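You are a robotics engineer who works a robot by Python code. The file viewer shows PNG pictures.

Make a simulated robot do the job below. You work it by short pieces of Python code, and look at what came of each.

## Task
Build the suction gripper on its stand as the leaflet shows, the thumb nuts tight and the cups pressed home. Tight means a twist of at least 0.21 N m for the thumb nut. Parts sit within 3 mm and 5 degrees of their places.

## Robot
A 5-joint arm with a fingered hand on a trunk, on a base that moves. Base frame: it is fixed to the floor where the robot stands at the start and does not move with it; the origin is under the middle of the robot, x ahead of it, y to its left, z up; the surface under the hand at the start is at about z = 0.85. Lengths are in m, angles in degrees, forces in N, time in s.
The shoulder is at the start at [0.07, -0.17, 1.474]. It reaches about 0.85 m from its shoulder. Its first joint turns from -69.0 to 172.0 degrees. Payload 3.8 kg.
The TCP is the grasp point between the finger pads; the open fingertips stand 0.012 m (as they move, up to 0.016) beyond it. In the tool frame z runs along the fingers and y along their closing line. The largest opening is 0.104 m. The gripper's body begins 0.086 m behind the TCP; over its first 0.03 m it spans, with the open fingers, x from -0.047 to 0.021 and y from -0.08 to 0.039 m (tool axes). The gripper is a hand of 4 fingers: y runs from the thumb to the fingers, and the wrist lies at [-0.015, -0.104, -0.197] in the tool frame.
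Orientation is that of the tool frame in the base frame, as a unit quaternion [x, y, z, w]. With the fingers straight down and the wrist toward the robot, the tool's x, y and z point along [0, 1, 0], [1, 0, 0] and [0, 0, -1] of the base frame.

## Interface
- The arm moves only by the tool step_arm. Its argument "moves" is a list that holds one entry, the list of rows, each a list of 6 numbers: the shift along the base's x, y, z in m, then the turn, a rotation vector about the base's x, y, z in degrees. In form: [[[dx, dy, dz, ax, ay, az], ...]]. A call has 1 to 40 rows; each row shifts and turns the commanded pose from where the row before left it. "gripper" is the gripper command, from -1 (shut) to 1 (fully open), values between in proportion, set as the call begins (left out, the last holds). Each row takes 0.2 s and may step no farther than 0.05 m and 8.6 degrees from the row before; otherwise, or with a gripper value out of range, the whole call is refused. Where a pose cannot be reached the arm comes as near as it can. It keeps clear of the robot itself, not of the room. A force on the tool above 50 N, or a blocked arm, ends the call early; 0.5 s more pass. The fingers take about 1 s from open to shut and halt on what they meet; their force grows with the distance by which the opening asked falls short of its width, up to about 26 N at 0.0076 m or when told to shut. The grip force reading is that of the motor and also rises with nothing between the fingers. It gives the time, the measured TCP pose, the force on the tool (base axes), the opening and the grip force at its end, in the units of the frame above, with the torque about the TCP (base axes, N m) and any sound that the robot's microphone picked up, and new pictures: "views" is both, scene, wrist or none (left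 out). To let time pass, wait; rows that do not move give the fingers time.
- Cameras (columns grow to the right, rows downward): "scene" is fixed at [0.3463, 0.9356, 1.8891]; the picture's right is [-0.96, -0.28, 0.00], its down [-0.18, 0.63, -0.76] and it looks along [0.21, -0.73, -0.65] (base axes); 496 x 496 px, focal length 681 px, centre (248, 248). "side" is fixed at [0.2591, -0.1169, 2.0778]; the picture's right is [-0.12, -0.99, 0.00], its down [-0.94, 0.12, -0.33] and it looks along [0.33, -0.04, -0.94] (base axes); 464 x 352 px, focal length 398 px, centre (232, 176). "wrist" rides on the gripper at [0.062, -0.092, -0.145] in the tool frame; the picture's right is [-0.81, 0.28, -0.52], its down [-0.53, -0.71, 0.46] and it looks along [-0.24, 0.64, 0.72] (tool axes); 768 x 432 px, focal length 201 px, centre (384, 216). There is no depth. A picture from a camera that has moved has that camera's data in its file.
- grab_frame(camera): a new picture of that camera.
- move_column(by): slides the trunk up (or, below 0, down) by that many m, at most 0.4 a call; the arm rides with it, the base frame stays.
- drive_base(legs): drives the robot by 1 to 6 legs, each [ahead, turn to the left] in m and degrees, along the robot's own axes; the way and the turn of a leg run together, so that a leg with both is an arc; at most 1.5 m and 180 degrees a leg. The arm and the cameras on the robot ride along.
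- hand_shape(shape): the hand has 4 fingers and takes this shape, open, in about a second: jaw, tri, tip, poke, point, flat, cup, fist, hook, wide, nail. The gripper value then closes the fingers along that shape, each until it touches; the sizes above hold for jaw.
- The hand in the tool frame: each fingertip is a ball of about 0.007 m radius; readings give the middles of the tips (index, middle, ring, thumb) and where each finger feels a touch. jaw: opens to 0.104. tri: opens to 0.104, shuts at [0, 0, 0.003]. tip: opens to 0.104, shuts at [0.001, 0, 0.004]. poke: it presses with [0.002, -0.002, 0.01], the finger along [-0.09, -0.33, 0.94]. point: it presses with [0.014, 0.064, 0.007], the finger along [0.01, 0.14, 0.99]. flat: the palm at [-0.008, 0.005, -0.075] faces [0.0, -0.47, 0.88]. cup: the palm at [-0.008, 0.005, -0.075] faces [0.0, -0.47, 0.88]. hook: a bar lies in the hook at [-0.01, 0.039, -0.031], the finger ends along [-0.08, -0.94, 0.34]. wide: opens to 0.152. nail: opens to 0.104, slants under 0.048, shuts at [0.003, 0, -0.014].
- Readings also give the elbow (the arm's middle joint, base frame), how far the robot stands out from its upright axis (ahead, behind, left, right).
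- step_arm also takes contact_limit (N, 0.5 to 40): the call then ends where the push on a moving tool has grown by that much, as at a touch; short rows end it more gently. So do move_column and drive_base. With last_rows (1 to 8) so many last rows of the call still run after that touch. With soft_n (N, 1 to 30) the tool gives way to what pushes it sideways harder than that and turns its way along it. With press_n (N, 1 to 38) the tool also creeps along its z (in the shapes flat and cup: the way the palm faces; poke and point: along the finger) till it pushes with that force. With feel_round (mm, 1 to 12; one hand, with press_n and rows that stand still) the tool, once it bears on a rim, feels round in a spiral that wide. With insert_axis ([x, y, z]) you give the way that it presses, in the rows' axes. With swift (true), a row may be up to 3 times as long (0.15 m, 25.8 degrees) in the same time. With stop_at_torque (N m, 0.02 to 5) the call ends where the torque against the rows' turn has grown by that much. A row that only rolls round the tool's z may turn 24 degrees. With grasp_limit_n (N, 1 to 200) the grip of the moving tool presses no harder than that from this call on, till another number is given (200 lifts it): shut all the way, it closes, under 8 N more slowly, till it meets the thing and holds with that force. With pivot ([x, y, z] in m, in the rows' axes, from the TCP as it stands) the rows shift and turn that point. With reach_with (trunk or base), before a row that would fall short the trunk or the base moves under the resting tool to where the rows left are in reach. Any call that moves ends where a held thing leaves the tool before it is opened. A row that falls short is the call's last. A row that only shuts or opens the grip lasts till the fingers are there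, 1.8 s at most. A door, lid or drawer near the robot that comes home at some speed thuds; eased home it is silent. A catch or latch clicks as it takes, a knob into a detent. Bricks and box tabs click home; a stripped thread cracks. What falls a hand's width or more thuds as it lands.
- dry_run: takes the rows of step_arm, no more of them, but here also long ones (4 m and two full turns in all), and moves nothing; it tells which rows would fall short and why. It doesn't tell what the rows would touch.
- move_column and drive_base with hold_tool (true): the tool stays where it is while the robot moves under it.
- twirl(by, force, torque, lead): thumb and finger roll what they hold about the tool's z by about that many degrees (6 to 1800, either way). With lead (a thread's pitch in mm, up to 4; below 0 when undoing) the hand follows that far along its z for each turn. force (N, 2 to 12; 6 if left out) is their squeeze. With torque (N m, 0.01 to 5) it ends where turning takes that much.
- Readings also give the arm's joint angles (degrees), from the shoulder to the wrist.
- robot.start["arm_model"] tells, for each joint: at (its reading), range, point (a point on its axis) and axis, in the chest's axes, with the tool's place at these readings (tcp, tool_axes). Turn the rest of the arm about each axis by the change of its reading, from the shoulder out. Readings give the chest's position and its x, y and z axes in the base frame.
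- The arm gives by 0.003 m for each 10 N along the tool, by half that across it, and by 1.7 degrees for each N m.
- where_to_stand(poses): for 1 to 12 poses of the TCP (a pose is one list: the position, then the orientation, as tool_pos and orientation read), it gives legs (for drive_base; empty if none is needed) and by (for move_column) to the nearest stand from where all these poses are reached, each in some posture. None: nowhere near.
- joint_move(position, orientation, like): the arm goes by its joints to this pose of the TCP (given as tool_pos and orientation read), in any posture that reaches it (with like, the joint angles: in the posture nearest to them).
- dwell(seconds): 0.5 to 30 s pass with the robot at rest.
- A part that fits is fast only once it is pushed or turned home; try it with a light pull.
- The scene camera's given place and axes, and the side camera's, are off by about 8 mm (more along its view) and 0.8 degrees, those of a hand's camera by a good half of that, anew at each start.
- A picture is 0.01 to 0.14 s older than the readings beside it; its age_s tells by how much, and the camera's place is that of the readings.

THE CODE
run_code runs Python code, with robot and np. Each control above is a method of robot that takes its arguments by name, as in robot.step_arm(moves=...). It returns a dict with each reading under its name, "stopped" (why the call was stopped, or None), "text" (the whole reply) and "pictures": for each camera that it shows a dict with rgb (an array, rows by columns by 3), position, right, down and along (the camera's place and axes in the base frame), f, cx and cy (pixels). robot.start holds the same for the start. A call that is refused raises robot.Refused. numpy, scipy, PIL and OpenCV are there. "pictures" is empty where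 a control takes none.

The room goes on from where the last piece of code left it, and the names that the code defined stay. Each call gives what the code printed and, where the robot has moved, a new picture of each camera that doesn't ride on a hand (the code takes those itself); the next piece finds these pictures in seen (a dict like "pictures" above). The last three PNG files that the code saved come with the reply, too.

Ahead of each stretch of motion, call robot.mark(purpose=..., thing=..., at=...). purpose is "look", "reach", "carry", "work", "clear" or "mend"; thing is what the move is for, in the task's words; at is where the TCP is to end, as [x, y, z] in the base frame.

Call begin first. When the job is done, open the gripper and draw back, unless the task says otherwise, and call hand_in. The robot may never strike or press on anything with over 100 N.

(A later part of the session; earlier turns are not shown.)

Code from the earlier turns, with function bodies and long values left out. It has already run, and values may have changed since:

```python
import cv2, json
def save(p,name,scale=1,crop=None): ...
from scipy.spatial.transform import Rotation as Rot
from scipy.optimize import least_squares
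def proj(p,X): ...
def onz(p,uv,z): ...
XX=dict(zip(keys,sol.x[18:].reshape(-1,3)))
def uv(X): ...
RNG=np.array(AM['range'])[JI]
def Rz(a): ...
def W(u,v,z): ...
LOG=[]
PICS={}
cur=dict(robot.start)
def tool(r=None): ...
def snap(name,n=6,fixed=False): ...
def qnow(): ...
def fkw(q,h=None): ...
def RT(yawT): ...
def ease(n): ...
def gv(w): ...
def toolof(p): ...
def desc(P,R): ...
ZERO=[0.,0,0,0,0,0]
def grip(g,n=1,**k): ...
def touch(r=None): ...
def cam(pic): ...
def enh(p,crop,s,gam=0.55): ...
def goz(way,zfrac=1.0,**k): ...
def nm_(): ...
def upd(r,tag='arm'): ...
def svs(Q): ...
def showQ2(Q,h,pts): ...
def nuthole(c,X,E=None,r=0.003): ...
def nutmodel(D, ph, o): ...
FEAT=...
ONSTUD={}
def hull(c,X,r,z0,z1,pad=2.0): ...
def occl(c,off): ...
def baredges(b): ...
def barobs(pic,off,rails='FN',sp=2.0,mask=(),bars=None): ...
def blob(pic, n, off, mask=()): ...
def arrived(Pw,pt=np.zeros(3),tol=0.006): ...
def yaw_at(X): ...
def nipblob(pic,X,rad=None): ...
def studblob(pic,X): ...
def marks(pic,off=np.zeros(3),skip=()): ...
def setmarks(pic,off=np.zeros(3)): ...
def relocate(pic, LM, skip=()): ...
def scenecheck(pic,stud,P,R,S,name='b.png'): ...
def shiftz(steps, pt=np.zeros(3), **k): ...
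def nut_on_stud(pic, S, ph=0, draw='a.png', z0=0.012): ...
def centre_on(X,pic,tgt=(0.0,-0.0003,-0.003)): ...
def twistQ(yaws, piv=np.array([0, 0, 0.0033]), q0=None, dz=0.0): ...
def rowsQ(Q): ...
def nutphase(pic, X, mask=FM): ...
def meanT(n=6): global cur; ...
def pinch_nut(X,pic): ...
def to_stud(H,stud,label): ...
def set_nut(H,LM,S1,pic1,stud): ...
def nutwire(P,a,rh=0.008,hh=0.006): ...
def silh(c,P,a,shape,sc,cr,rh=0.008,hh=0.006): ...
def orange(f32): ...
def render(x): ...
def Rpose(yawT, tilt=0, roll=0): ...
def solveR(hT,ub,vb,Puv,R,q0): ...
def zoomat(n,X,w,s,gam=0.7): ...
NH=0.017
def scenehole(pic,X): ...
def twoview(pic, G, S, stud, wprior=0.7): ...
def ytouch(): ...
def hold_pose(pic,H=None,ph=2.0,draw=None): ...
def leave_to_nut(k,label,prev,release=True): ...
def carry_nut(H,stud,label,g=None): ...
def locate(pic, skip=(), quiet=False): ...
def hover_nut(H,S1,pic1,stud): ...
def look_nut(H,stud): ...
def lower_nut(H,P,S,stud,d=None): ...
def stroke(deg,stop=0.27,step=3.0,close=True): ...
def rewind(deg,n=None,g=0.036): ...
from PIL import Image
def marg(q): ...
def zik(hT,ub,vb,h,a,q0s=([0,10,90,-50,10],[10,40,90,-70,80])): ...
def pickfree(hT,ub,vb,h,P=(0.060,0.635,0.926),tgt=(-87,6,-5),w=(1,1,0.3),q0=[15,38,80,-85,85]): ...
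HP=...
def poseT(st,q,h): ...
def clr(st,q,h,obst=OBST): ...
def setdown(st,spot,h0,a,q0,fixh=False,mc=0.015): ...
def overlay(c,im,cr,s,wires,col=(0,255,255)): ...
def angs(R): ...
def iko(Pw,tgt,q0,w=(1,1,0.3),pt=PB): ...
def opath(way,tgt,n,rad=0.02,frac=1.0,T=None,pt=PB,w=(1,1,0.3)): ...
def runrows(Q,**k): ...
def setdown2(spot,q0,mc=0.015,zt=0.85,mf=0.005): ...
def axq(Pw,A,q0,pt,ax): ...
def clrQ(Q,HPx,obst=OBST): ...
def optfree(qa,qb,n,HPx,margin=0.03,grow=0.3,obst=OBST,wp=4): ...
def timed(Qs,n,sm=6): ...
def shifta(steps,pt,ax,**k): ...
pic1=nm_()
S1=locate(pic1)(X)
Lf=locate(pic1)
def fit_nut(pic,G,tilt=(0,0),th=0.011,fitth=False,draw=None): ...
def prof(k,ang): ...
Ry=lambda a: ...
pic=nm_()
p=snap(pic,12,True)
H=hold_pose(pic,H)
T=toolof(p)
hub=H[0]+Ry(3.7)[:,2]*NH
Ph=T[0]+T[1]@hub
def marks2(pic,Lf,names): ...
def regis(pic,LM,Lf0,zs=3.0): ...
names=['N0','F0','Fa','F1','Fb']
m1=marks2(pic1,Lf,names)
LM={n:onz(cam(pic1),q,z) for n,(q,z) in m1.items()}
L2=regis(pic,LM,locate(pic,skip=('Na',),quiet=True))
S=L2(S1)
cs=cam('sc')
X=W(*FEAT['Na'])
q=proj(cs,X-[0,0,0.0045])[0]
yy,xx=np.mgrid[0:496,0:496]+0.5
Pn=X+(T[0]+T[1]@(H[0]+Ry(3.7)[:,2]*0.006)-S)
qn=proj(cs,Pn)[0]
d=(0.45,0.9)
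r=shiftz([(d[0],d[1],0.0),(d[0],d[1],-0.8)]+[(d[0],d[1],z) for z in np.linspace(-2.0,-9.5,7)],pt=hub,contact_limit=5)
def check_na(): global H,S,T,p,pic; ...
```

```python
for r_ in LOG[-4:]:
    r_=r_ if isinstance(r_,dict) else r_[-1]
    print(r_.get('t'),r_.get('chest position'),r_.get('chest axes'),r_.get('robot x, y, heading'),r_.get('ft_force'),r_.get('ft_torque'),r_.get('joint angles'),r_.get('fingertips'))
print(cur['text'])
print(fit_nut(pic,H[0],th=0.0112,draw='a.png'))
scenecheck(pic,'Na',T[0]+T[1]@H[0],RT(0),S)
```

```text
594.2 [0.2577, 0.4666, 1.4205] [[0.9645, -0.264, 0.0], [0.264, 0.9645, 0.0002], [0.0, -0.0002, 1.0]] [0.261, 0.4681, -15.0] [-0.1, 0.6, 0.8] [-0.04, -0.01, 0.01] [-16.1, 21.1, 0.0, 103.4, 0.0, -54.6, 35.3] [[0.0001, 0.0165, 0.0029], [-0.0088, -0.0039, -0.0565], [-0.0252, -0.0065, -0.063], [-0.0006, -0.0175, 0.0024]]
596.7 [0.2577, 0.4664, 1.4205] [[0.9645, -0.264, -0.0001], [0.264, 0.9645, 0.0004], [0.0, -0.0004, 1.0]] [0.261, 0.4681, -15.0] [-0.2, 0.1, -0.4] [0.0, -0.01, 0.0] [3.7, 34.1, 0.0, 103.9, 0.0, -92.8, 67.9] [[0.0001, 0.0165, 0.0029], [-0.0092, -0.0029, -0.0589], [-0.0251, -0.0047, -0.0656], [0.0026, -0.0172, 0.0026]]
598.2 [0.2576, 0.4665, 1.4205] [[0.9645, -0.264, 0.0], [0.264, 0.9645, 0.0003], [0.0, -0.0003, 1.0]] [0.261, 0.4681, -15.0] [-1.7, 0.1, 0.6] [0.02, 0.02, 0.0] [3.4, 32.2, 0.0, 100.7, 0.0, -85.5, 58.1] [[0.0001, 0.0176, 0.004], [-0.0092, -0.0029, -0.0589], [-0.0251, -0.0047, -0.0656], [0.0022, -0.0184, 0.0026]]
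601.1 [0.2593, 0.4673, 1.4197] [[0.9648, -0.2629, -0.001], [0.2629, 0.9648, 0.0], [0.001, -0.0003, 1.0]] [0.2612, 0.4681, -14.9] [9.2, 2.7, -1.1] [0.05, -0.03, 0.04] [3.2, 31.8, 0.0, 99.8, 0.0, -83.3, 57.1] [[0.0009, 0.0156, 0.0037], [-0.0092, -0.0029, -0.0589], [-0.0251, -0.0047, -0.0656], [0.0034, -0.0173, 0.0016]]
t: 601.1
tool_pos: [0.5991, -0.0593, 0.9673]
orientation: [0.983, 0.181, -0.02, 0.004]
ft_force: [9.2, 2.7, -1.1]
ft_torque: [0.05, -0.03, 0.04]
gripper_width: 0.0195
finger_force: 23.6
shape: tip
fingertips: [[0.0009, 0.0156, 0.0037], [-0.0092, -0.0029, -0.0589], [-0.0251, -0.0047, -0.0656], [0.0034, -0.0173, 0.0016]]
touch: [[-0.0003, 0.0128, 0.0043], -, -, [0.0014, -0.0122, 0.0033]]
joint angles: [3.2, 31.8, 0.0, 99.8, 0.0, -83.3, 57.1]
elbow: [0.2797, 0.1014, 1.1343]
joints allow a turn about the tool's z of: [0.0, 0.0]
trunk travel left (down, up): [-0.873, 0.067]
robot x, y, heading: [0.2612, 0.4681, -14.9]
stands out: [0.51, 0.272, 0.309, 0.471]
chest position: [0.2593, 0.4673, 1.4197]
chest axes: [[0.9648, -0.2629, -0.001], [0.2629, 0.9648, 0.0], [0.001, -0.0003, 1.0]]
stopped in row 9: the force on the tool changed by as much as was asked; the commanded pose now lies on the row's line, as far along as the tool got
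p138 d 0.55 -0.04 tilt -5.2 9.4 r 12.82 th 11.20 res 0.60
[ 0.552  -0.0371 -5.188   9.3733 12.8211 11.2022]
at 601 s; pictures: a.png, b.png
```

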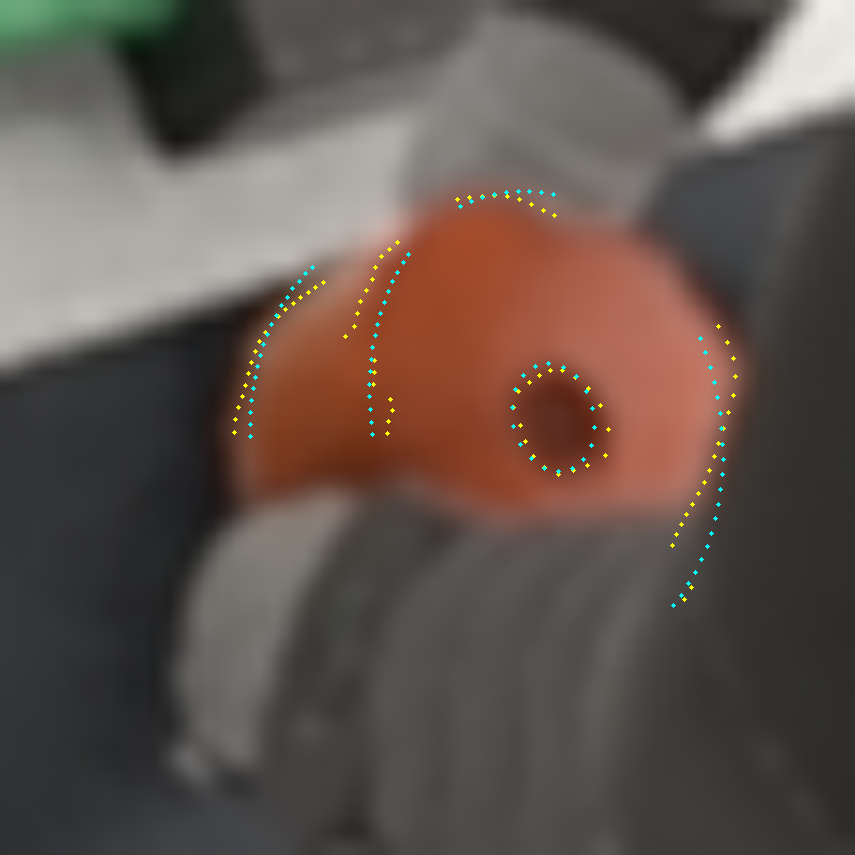

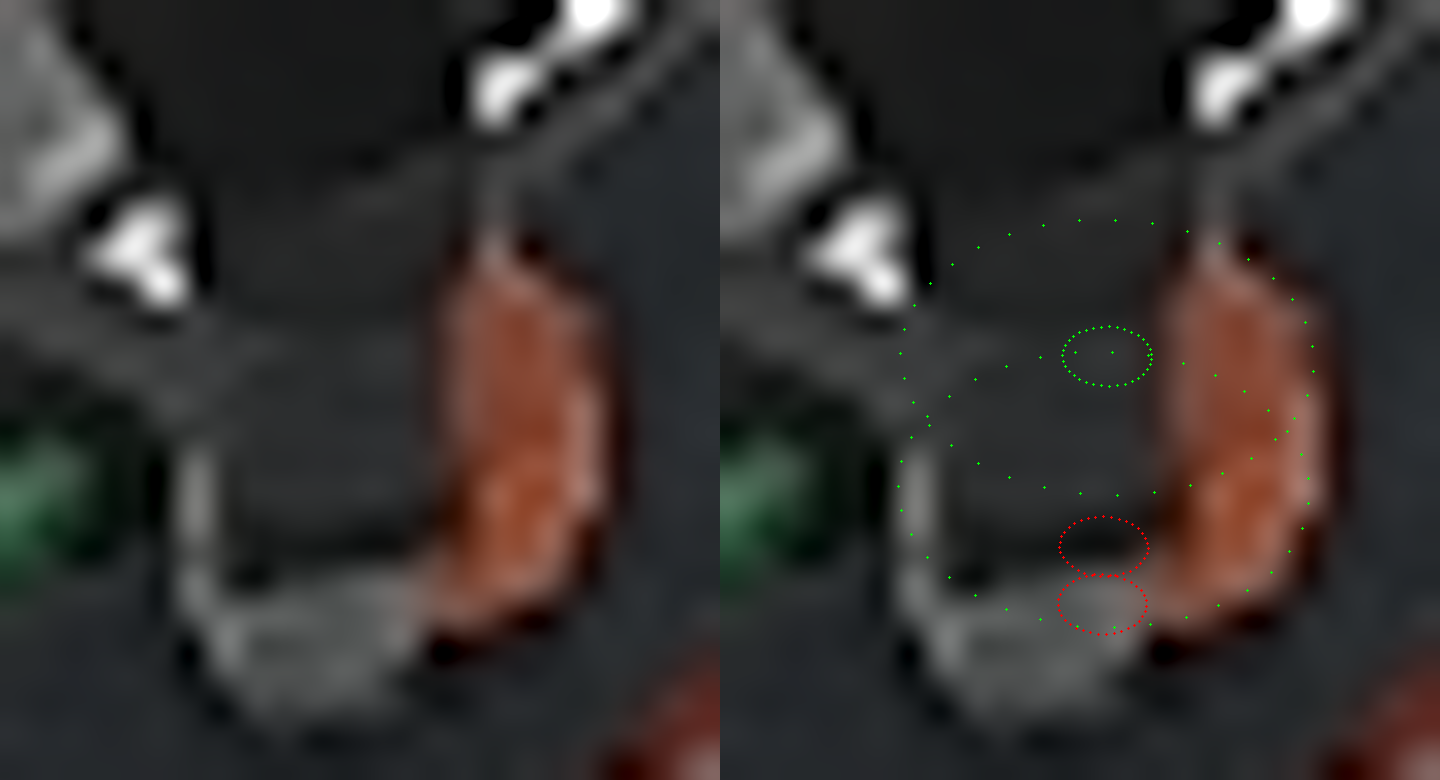

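```python
robot.mark(purpose='work',thing='thumb nut',at=list(map(float,W(*FEAT['Na'])+[0,0,0.006])))
grip(gv(0.033),3); touch()
pic=nm_(); p=snap(pic,12,True); L2=regis(pic,LM,locate(pic,skip=('Na',),quiet=True)); S=L2(S1); X3=nut_on_stud(pic,S); T=toolof(p); print(desc(*T))
fit_nut(pic,T[1].T@(X3-T[0]),th=0.0112); scenecheck(pic,'Na',X3,RT(0),S)
```

```text
grip t=603.8 uvz [0.1775 0.5753 0.9671] yawT -46.44 tilt -2.18 -0.17 F [0.3, 0.4, -0.7] w 0.0359 ff 0.1 q [  3.5  31.5  99.4 -83.2  56.8] chest 1.4195 
   >> mean force: [1.15, 0.61, -0.19]
   tips [[0.0006, 0.0231, 0.0051], [-0.0089, -0.0045, -0.0488], [-0.0249, -0.0077, -0.0557], [0.0007, -0.025, 0.003]] {}
   touch None {}
    Fa r 2.65 e 0.07    Fb r 2.55 e 0.05
  regis {'N0': [-0.04, 0.02], 'F0': [0.06, -0.08], 'Fa': [-0.04, 0.09], 'F1': [0.13, -0.06], 'Fb': [-0.1, 0.06]} off [0.2  1.5  0.66] rot [-0.6  0.4  1.1] sd [0.08 0.13 0.18]
  nut top over stud top 12.39, off axis [-0.01 -0.14] r 2.83 e 0.11 in tool [-3.36  0.3  -3.04]
uvz [0.1799 0.574  0.9667] yawT -46.42 tilt -2.15 -0.11
p139 d 0.29 -0.23 tilt -6.6 5.8 r 13.53 th 11.20 res 0.42
at 604 s; pictures: scene, side, a.png, b.png
```

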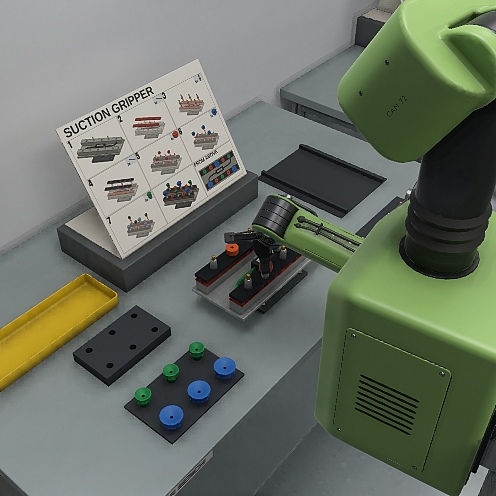

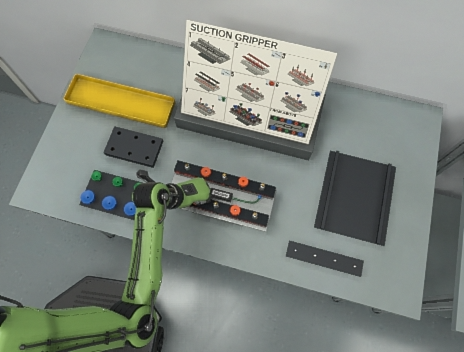

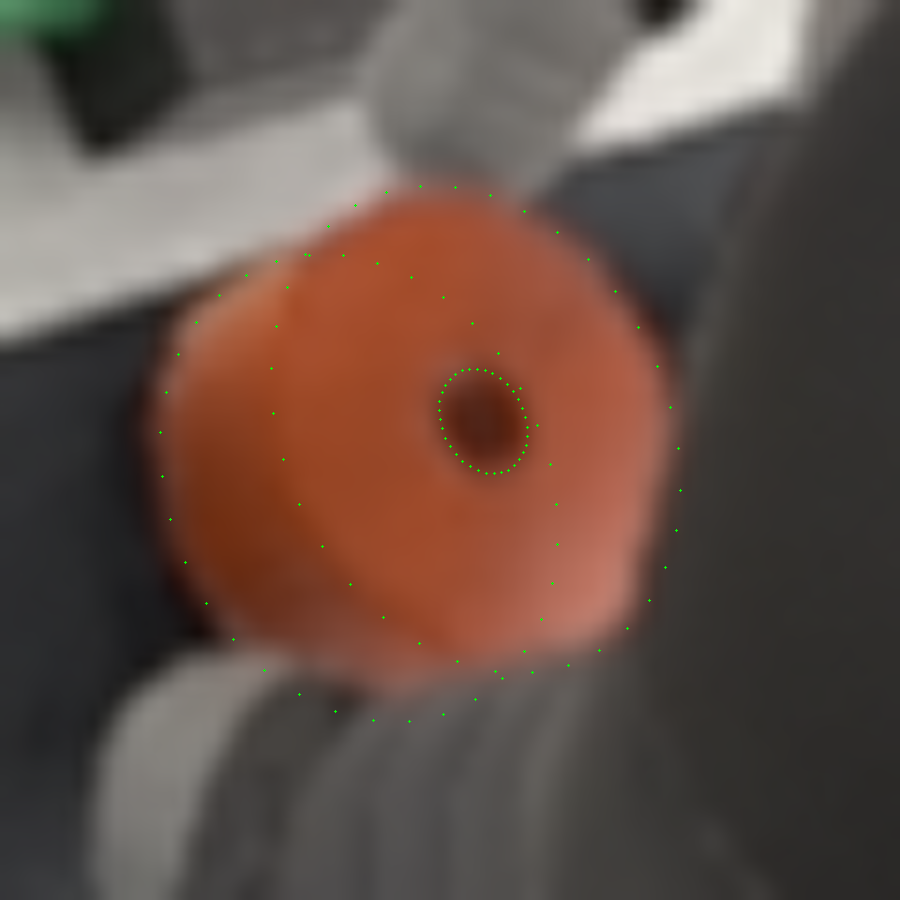

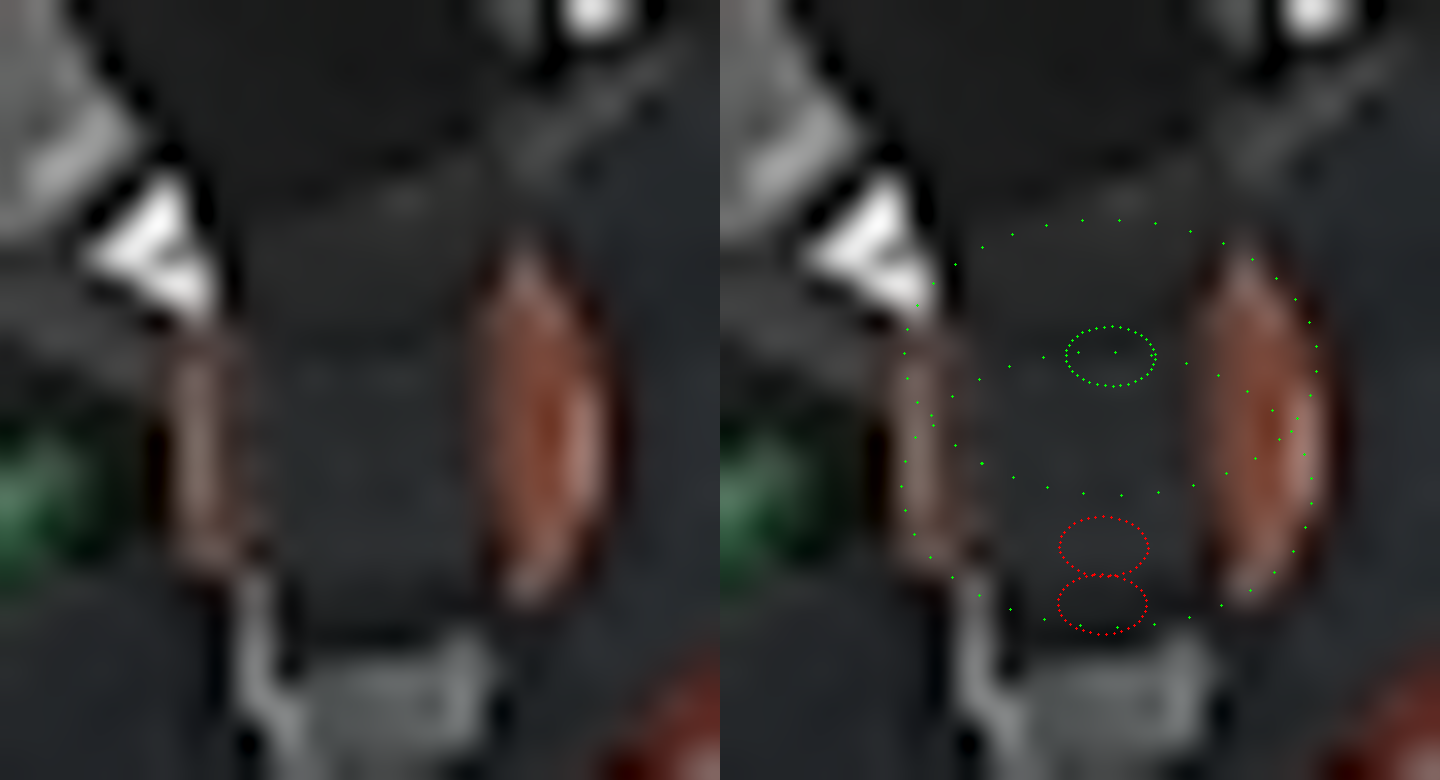

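```python
goz([X3],n=2,T=T,pt=np.array([0.0,-0.0003,-0.003]))
pic=nm_(); p=snap(pic,8,True); S=regis(pic,LM,locate(pic,skip=('Na',),quiet=True))(S1); X3=nut_on_stud(pic,S); T=toolof(p); print(desc(*T))
G_=T[1].T@(X3-T[0])
if np.hypot(G_[0],G_[1])<0.0015:
    r=upd(robot.twirl(by=1330,force=12,lead=1.25),'twirl'); print(r['text'][-600:])
    pic=nm_(); p=snap(pic,8,True); S=regis(pic,LM,locate(pic,skip=('Na',),quiet=True))(S1); X3=nut_on_stud(pic,S,z0=0.0085); T=toolof(p); print(desc(*T))
```

```text
arm t=604.7 uvz [0.174  0.5704 0.9674] yawT -50.75 tilt -0.44 -0.18 F [0.9, 0.2, -1.1] w 0.036 ff 0.0 q [  2.6  32.3 100.1 -84.1  62. ] chest 1.4195 
    Fa r 2.77 e 0.03    Fb r 2.59 e 0.06
  regis {'N0': [-0.0, 0.05], 'F0': [0.07, -0.09], 'Fa': [-0.07, 0.03], 'F1': [0.05, -0.04], 'Fb': [-0.12, 0.08]} off [0.51 2.28 1.41] rot [-1.3  0.6  0.4] sd [0.08 0.13 0.17]
  nut top over stud top 12.16, off axis [0.   0.05] r 2.83 e 0.15 in tool [ 3.64 -0.03 -3.01]
uvz [0.1754 0.57   0.9674] yawT -50.80 tilt -0.42 0.10
at 605 s; pictures: scene, side, a.png
```

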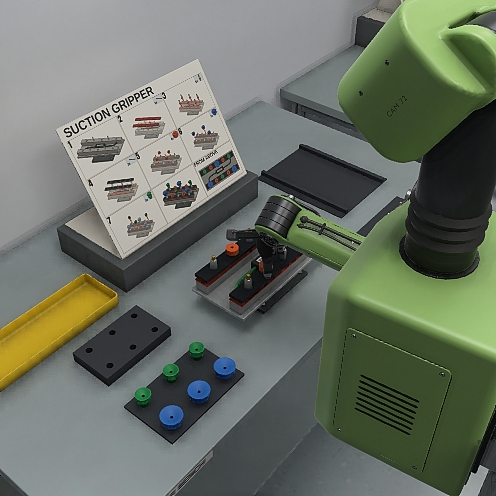

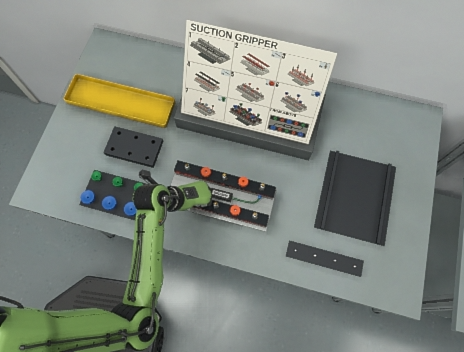

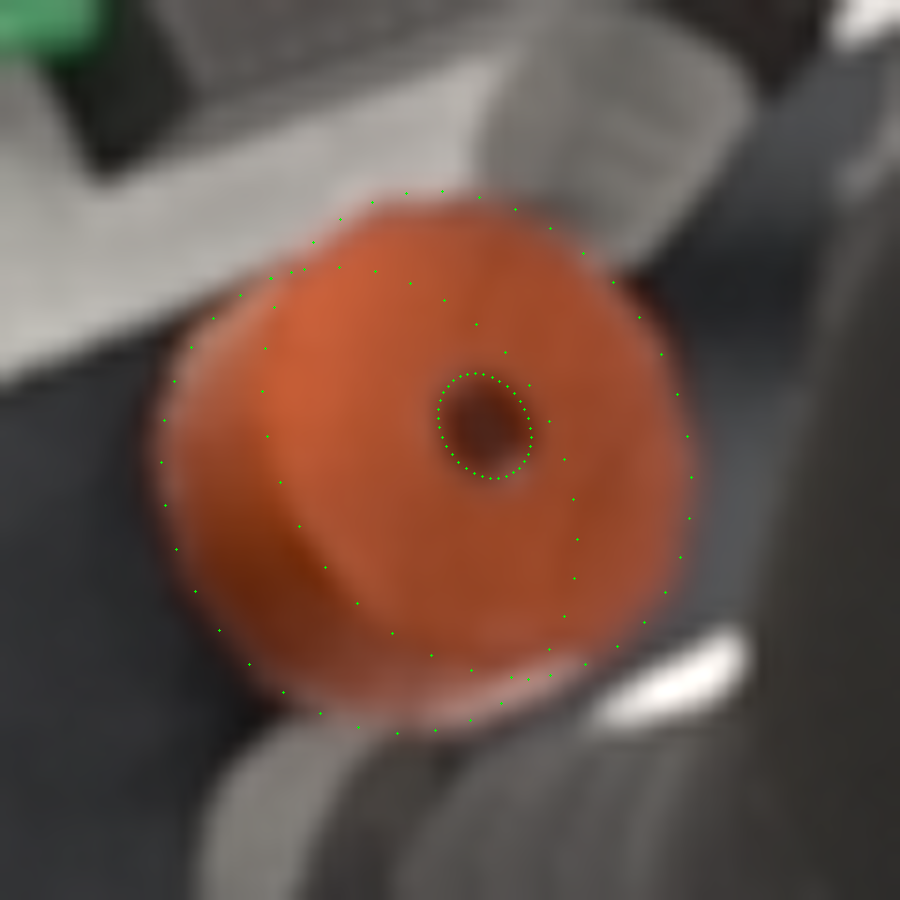

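```python
centre_on(X3,pic,tgt=(0.0003,-0.0003,-0.003))
pic=nm_(); p=snap(pic,8,True); S=regis(pic,LM,locate(pic,skip=('Na',),quiet=True))(S1); X3=nut_on_stud(pic,S); T=toolof(p); print(desc(*T))
G_=T[1].T@(X3-T[0])
if np.hypot(G_[0],G_[1])<0.0015:
    r=upd(robot.twirl(by=1330,force=12,lead=1.25),'twirl'); print(r['text'][-500:])
    pic=nm_(); p=snap(pic,8,True); S=regis(pic,LM,locate(pic,skip=('Na',),quiet=True))(S1); X3=nut_on_stud(pic,S,z0=0.0085); T=toolof(p); print(desc(*T))
```

```text
centre by [ 1.9   2.75 -0.01]
shift t=605.3 uvz [0.1754 0.5719 0.967 ] yawT -49.69 tilt -0.57 -0.09 F [-0.4, 0.4, 0.8] w 0.036 ff 0.0 q [  2.9  32.1  99.7 -83.5  60.9] chest 1.4195 
    Fa r 2.72 e 0.06    Fb r 2.71 e 0.05
  regis {'N0': [-0.03, 0.04], 'F0': [0.1, -0.12], 'Fa': [-0.07, 0.06], 'F1': [0.04, 0.06], 'Fb': [-0.04, -0.04]} off [-0.85  0.4   1.48] rot [-0.5  0.5  0.8] sd [0.07 0.13 0.18]
  nut top over stud top 12.29, off axis [-0.01 -0.1 ] r 2.76 e 0.17 in tool [ 0.46 -0.6  -3.01]
uvz [0.1756 0.5708 0.9676] yawT -49.79 tilt -0.48 0.07
twirl t=665.5 uvz [0.1738 0.5723 0.9627] yawT -49.69 tilt -0.45 -0.07 F [-2.5, -0.9, -0.2] w 0.0224 ff 11.6 q [  2.6  32.   99.1 -82.6  61.1] chest 1.4195 STOP:the wrist has no room to roll
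   >> mean force: [-1.29, -0.6, 0.08]
   >> fingers rolled: 1144.0
   >> strokes: 26
, 0.0032]]
touch: [[0.0027, 0.0117, 0.0042], -, -, [-0.0007, -0.0164, 0.0029]]
joint angles: [2.6, 32.0, 0.0, 99.1, 0.0, -82.6, 61.1]
elbow: [0.2745, 0.1034, 1.1347]
trunk travel left (down, up): [-0.873, 0.067]
robot x, y, heading: [0.261, 0.4681, -15.0]
stands out: [0.505, 0.272, 0.309, 0.475]
chest position: [0.2571, 0.4676, 1.4195]
chest axes: [[0.9645, -0.264, 0.0001], [0.264, 0.9645, 0.0005], [-0.0002, -0.0005, 1.0]]
fingers rolled: 1144.0
strokes: 26
stopped: the wrist has no room to roll
    Fa r 2.71 e 0.04    Fb r 2.73 e 0.05
  regis {'N0': [-0.02, 0.01], 'F0': [0.06, -0.05], 'Fa': [-0.13, 0.05], 'F1': [0.12, -0.08], 'Fb': [-0.03, 0.13]} off [0.57 1.71 0.07] rot [-0.5  0.3  1.5] sd [0.08 0.12 0.16]
  nut top over stud top 8.48, off axis [-0.01 -0.08] r 2.86 e 0.14 in tool [ 1.49 -1.01 -3.67]
uvz [0.176  0.5716 0.9617] yawT -49.75 tilt -0.28 0.01
at 665 s; pictures: scene, side, a.png
```

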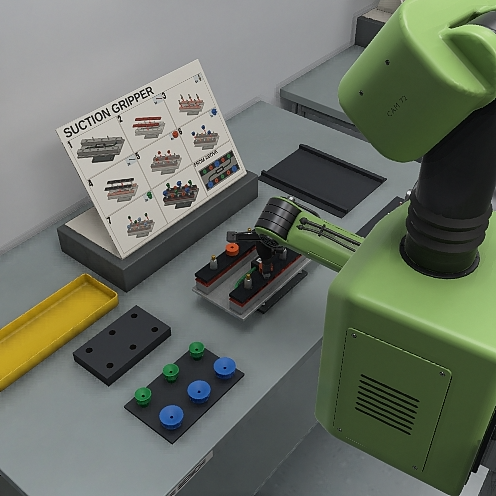

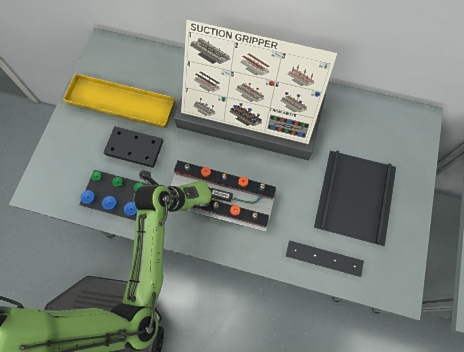

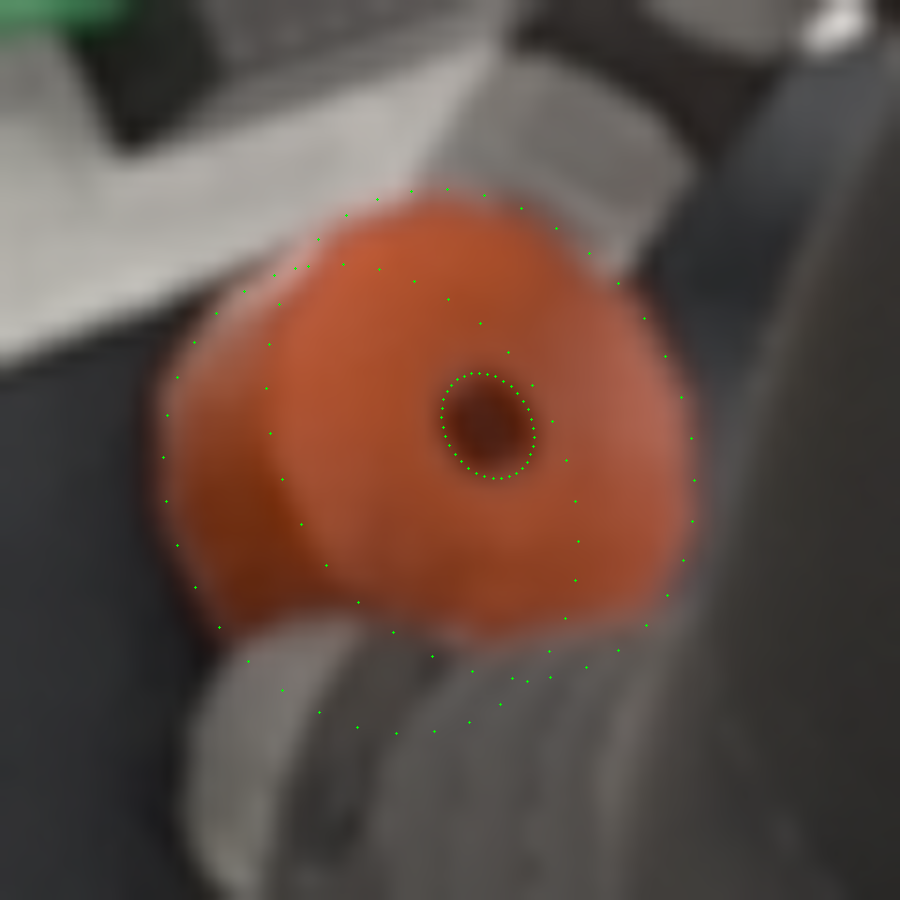

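```python
OB3={n:((FEAT[n][0]-0.007,FEAT[n][1]-0.007,0.9),(FEAT[n][0]+0.007,FEAT[n][1]+0.007,0.981)) for n in ('N0','N1','F0','F1')}
OB3['bar']=((-0.02,0.556,0.9),(0.265,0.587,0.949)); OB3['Fa']=((0.164,0.647,0.9),(0.192,0.676,0.967))
for sg in (1,-1):
    try:
        Q=twistQ(sg*np.arange(10,71,10)[:3 if sg>0 else 7])
        for q,c1,s1 in zip(Q,clrQ(Q,HP,OB3).min(1),svs(Q)): print(q.round(0),desc(*fkw(q)),(c1*1000).round(0),'sv %.1f'%s1)
    except AssertionError as e: print(e)
```

```text
[  3.  32.  99. -81.  49.] uvz [0.1742 0.5711 0.9618] yawT -39.70 tilt -6.27 -0.09 [23. 29. 75. 51.  4. 43.] sv 2.5
[  3.  31.  99. -79.  38.] uvz [0.1745 0.5712 0.9618] yawT -29.70 tilt -11.45 -0.09 [26. 33. 65. 54.  4. 41.] sv 2.5
[  1.  31. 100. -76.  28.] uvz [0.1748 0.5712 0.9617] yawT -19.70 tilt -16.42 -0.09 [30. 36. 55. 60.  4. 39.] sv 2.5
(np.int64(-20), array([ -5.695 ,  35.3395, 103.4078, -74.0747,  95.3371]), np.float64(9.873997069301991))
at 665 s; pictures: none, as the robot has not moved
```

```python
for ys in (np.arange(5,66,5),-np.arange(2,19,2)):
    q=qnow(); 
    try:
        for k in range(1,len(ys)+1):
            Q=twistQ(ys[:k])[-1:]
            print(ys[k-1],Q[0].round(0),desc(*fkw(Q[0])),(clrQ(Q,HP,OB3).min(1)[0]*1000).round(0),'sv %.1f'%svs(Q)[0])
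    except AssertionError as e: print(e)
for r_ in LOG:
    r_=r_ if isinstance(r_,dict) else r_[-1]
    if r_.get('t',0)>535 and r_.get('t',0)<553: print(r_['t'],desc(*tool(r_)),r_['ft_torque'],r_['ft_force'],r_['finger_force'])
```

```text
5 [  3.  32.  99. -82.  55.] uvz [0.1741 0.571  0.9618] yawT -44.70 tilt -3.47 -0.09 [21. 26. 81. 51.  4. 46.] sv 2.5
10 [  3.  32.  99. -81.  49.] uvz [0.1742 0.5711 0.9618] yawT -39.70 tilt -6.27 -0.09 [23. 29. 75. 51.  4. 43.] sv 2.5
15 [  3.  32.  99. -80.  44.] uvz [0.1743 0.5712 0.9618] yawT -34.70 tilt -8.91 -0.09 [24. 32. 70. 52.  4. 42.] sv 2.5
20 [  3.  31.  99. -79.  38.] uvz [0.1745 0.5712 0.9618] yawT -29.70 tilt -11.45 -0.09 [26. 33. 65. 54.  4. 41.] sv 2.5
25 [  2.  31. 100. -77.  33.] uvz [0.1746 0.5712 0.9618] yawT -24.70 tilt -13.94 -0.09 [28. 34. 60. 57.  4. 40.] sv 2.5
30 [  1.  31. 100. -76.  28.] uvz [0.1748 0.5712 0.9617] yawT -19.70 tilt -16.42 -0.09 [30. 36. 55. 60.  4. 39.] sv 2.5
35 [  1.  31. 101. -74.  23.] uvz [0.175  0.5711 0.9617] yawT -14.70 tilt -18.90 -0.09 [32. 37. 51. 64.  4. 38.] sv 2.5
40 [ -0.  32. 101. -72.  19.] uvz [0.1751 0.5711 0.9616] yawT -9.70 tilt -21.42 -0.09 [34. 38. 48. 67.  4. 38.] sv 2.5
45 [ -1.  32. 102. -69.  14.] uvz [0.1753 0.571  0.9616] yawT -4.70 tilt -23.98 -0.09 [37. 39. 46. 70.  4. 39.] sv 2.5
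50 [ -3.  32. 102. -67.   9.] uvz [0.1754 0.5709 0.9615] yawT 0.30 tilt -26.61 -0.09 [33. 40. 44. 73.  4. 40.] sv 2.4
55 [ -4.  32. 103. -64.   5.] uvz [0.1755 0.5707 0.9614] yawT 5.30 tilt -29.31 -0.09 [27. 40. 44. 76.  3. 41.] sv 2.4
60 [ -6.  33. 104. -60.   1.] uvz [0.1757 0.5706 0.9613] yawT 10.30 tilt -32.09 -0.09 [22. 39. 45. 79.  3. 43.] sv 2.3
65 [ -7.  33. 104. -57.  -3.] uvz [0.1758 0.5704 0.9613] yawT 15.30 tilt -34.94 -0.09 [16. 37. 48. 79.  3. 45.] sv 2.3
-2 [  2.  32.  99. -83.  64.] uvz [0.1739 0.5708 0.9618] yawT -51.70 tilt 0.95 -0.09 [19. 21. 88. 53.  4. 50.] sv 2.5
-4 [  2.  32.  99. -83.  66.] uvz [0.1738 0.5708 0.9618] yawT -53.70 tilt 2.38 -0.09 [19. 19. 90. 55.  4. 51.] sv 2.5
-6 [  2.  32. 100. -82.  69.] uvz [0.1738 0.5707 0.9618] yawT -55.70 tilt 3.94 -0.09 [18. 18. 91. 56.  4. 52.] sv 2.5
-8 [  1.  33. 100. -82.  72.] uvz [0.1737 0.5706 0.9618] yawT -57.70 tilt 5.66 -0.09 [18. 17. 93. 58.  4. 54.] sv 2.5
-10 [  0.  33. 101. -82.  75.] uvz [0.1737 0.5705 0.9618] yawT -59.70 tilt 7.61 -0.09 [18. 15. 92. 60.  4. 55.] sv 2.5
-12 [ -1.  33. 101. -81.  79.] uvz [0.1737 0.5704 0.9618] yawT -61.70 tilt 9.91 -0.09 [18. 14. 92. 62.  4. 57.] sv 2.5
-14 [ -2.  34. 102. -79.  83.] uvz [0.1736 0.5702 0.9618] yawT -63.70 tilt 12.88 -0.09 [18. 13. 91. 65.  4. 59.] sv 2.5
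-16 [ -5.  35. 103. -75.  89.] uvz [0.1735 0.57   0.9617] yawT -65.70 tilt 17.81 -0.09 [18. 11. 90. 68.  4. 62.] sv 2.4
(np.int64(-18), array([ -6.4912,  35.6867, 103.5864, -72.2082,  94.6432]), np.float64(1.8466892462500586))
543.5 uvz [0.0624 0.573  0.9635] yawT 18.68 tilt 0.16 -0.01 [-0.02, -0.03, 0.0] [-0.5, -0.8, 0.2] 0.1
544.8 uvz [0.0622 0.5722 0.9614] yawT 36.95 tilt -12.52 0.00 [0.0, -0.01, -0.04] [0.2, -0.2, 0.0] 0.0
546.7 uvz [0.0621 0.5722 0.9613] yawT 37.02 tilt -12.26 -0.06 [0.0, -0.02, 0.01] [-0.7, 0.2, 0.3] 25.9
550.9 uvz [0.0612 0.5723 0.9628] yawT 6.41 tilt 8.70 0.06 [-0.06, -0.03, 0.28] [-2.2, -7.8, 1.2] 26.0
at 665 s; pictures: none, as the robot has not moved
```

```python
def twistS(yaws,shift,piv=np.array([0,0,0.0033])):
    q=qnow(); P0,R0_=fkw(q); X0=P0+R0_@piv; out=[]
    for y in yaws:
        yt=Rz(y)@R0_[:,1]; Xt=X0+shift*y/yaws[-1]
        def f(q):
            P,R=fkw(q); return np.r_[(P+R@piv-Xt)*1000,(R[:,1]-yt)*200]
        s=least_squares(f,q,bounds=(RNG[:,0],RNG[:,1])); q=s.x; assert s.cost<1e-3; out.append(q)
    return np.array(out)
sh=T[1]@np.array([0.0008,-0.0006,0.0])+[0,0,0.0003]
rows=rowsQ(twistS(32*ease(7),sh)); print(np.linalg.norm(np.array(rows)[:,3:],axis=1).max())
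upd(robot.step_arm(moves=[[ZERO,ZERO]+rows],gripper=gv(0.036)),'rewind')
pic=nm_(); p=snap(pic,8,True); S=regis(pic,LM,locate(pic,skip=('Na',),quiet=True))(S1); X3=nut_on_stud(pic,S,z0=0.0085); T=toolof(p); print(desc(*T))
print('nut mid in tool',(T[1].T@(X3-[0,0,0.006]-T[0])*1000).round(2))
```

```text
6.392206560430761
rewind t=668.5 uvz [0.1752 0.5719 0.9624] yawT -17.52 tilt -17.40 0.06 F [-0.6, 0.4, 0.1] w 0.0363 ff 0.1 q [  1.1  31.4 100.4 -75.   26.2] chest 1.4195 
    Fa r 2.56 e 0.10    Fb r 2.00 e 0.17
  regis {'N0': [0.1, 0.05], 'F0': [-0.01, -0.04], 'Fa': [-0.2, -0.04]} off [0.34 0.38 0.42] rot [-0.8 -0.3 -2.8] sd [0.17 0.26 0.27]
  nut top over stud top 8.72, off axis [-0.02 -0.05] r 2.77 e 0.08 in tool [-0.46  0.19 -4.14]
uvz [0.1771 0.5703 0.9619] yawT -17.59 tilt -17.36 0.06
nut mid in tool [1.33 0.18 1.59]
at 669 s; pictures: scene, side, a.png
```

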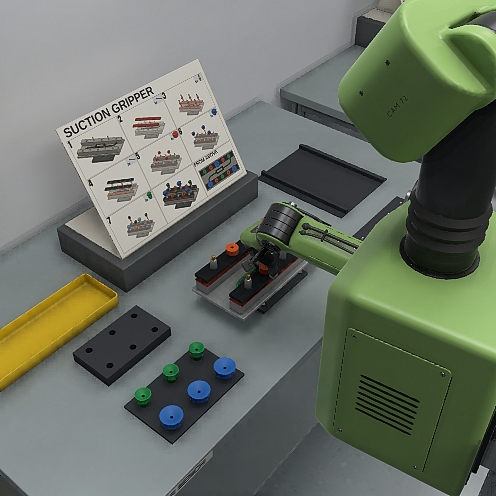

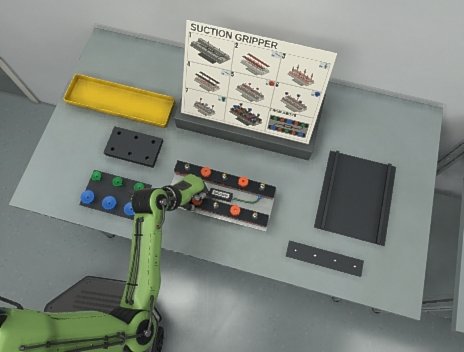

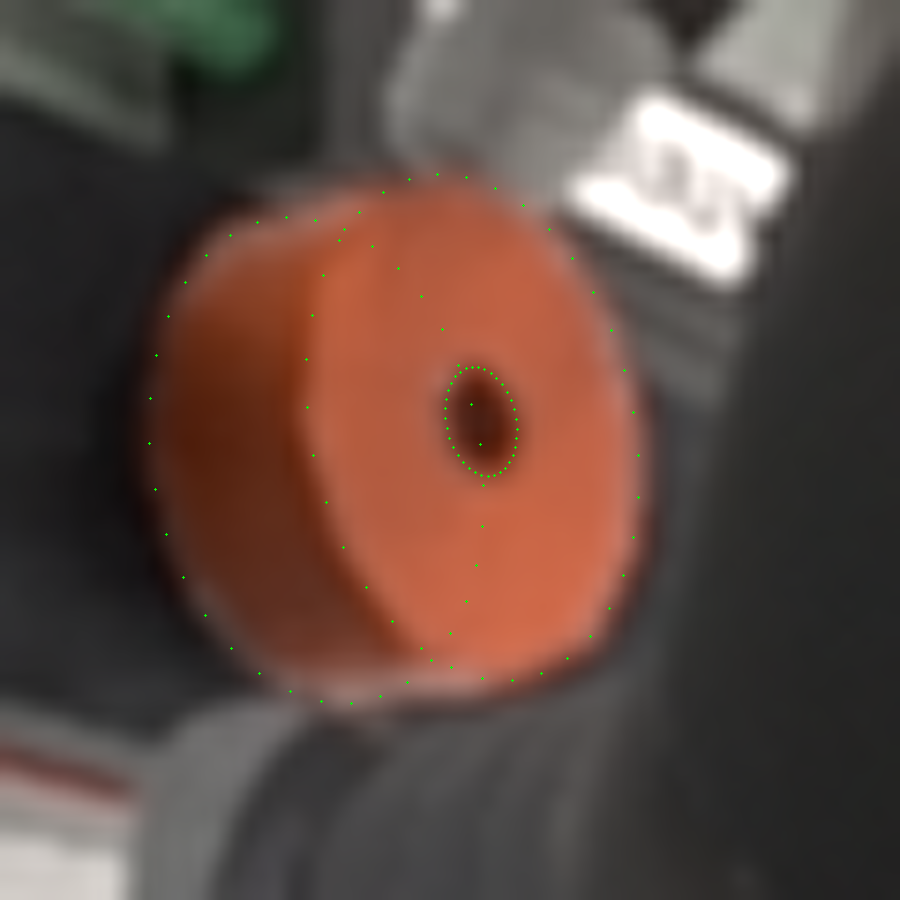

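```python
Tz=stroke(42,0.27); print(cur['ft_force'],cur['stopped'])
```

```text
grip t=670.5 uvz [0.1753 0.5722 0.9621] yawT -17.68 tilt -17.24 0.03 F [-0.1, 1.1, 0.3] w 0.0165 ff 26.2 q [  1.1  31.4 100.4 -75.   26.3] chest 1.4195 
   >> mean force: [-0.04, -0.03, -0.05]
   tips [[0.0006, 0.0166, 0.0041], [-0.0094, -0.0028, -0.0557], [-0.0252, -0.0059, -0.0631], [0.0012, -0.017, 0.0032]] {'touch': [[0.0003, 0.0135, 0.0051], None, None, [0.0002, -0.012, 0.0031]]}
twist t=674.1 uvz [0.176  0.5727 0.9621] yawT -45.51 tilt -2.16 0.29 F [0.6, -1.9, 0.0] w 0.0153 ff 26.1 q [  2.5  31.8  99.3 -81.5  56.6] chest 1.4202 STOP:stopped in row 10: the torque grew by the amount asked; the commanded pose is now the measured one
   [-0.02, -0.01, 0.27]
   touch [[-0.0001, 0.0117, 0.0043], None, None, [-0.0014, -0.0141, 0.0038]] {}
  torque [0.31 0.3 ] mean [-0.065 -0.01   0.305]
  Tz 0.293
[-1.8, -2.6, 0.1] None
at 675 s; pictures: scene, side
```

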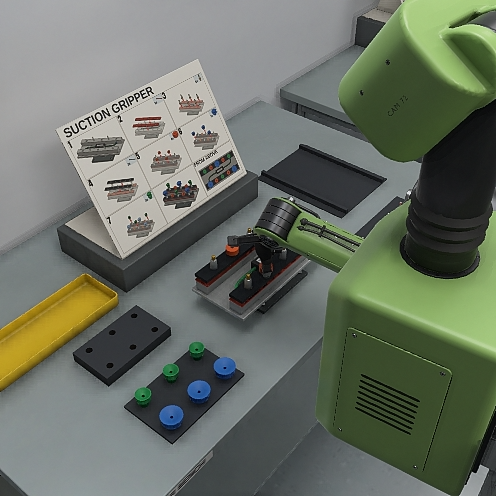

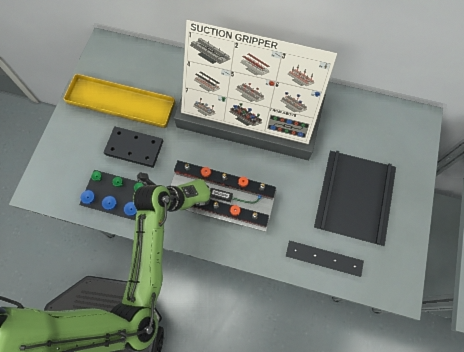

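```python
ONSTUD['Na']=0.9666
def side_ortho(k,Xc,half=0.028,z0=0.845,z1=0.893,s=14000,gam=0.5):
    c=cam(k); d=Xc-c['position']; d[2]=0; d/=np.linalg.norm(d); e=np.cross(d,[0,0,1.])
    xs=np.arange(-half,half,1/s); zs=np.arange(z1,z0,-1/s); Xg=np.r_[Xc[:2],0]+xs[None,:,None]*e+zs[:,None,None]*np.array([0,0,1.])
    q=proj(c,Xg.reshape(-1,3)).reshape(len(zs),len(xs),2).astype(np.float32)-0.5
    im=cv2.remap(PICS[k]['f32'].astype(np.float32),q[...,0],q[...,1],cv2.INTER_CUBIC); im=np.clip(255*(np.clip(im,0,255)/200)**gam,0,255).astype(np.uint8)
    for z in np.arange(np.ceil(z0*200)/200,z1,0.005):
        y=int((z1-z)*s); cv2.line(im,(0,y),(20,y),(255,255,0),1); cv2.putText(im,'%.3f'%z,(22,y+4),0,0.4,(255,255,0))
        for x in np.arange(-0.025,0.026,0.005): cv2.circle(im,(int((x+half)*s),y),1,(255,255,0),-1)
    return im
Image.fromarray(np.vstack([np.hstack([side_ortho(k,XX[n],s=12000) for n in ('b0','b1')]) for k in ('p130','p131')])).save('a.png')
Image.fromarray(np.vstack([np.hstack([side_ortho(k,XX[n],s=12000) for n in ('g1','g2')]) for k in ('p130','p131')])).save('b.png')
Image.fromarray(enh(PICS['p126'],(0,60,130,200),7,0.9)).save('c.png')
```

```text
at 675 s; pictures: a.png, b.png, c.png
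```

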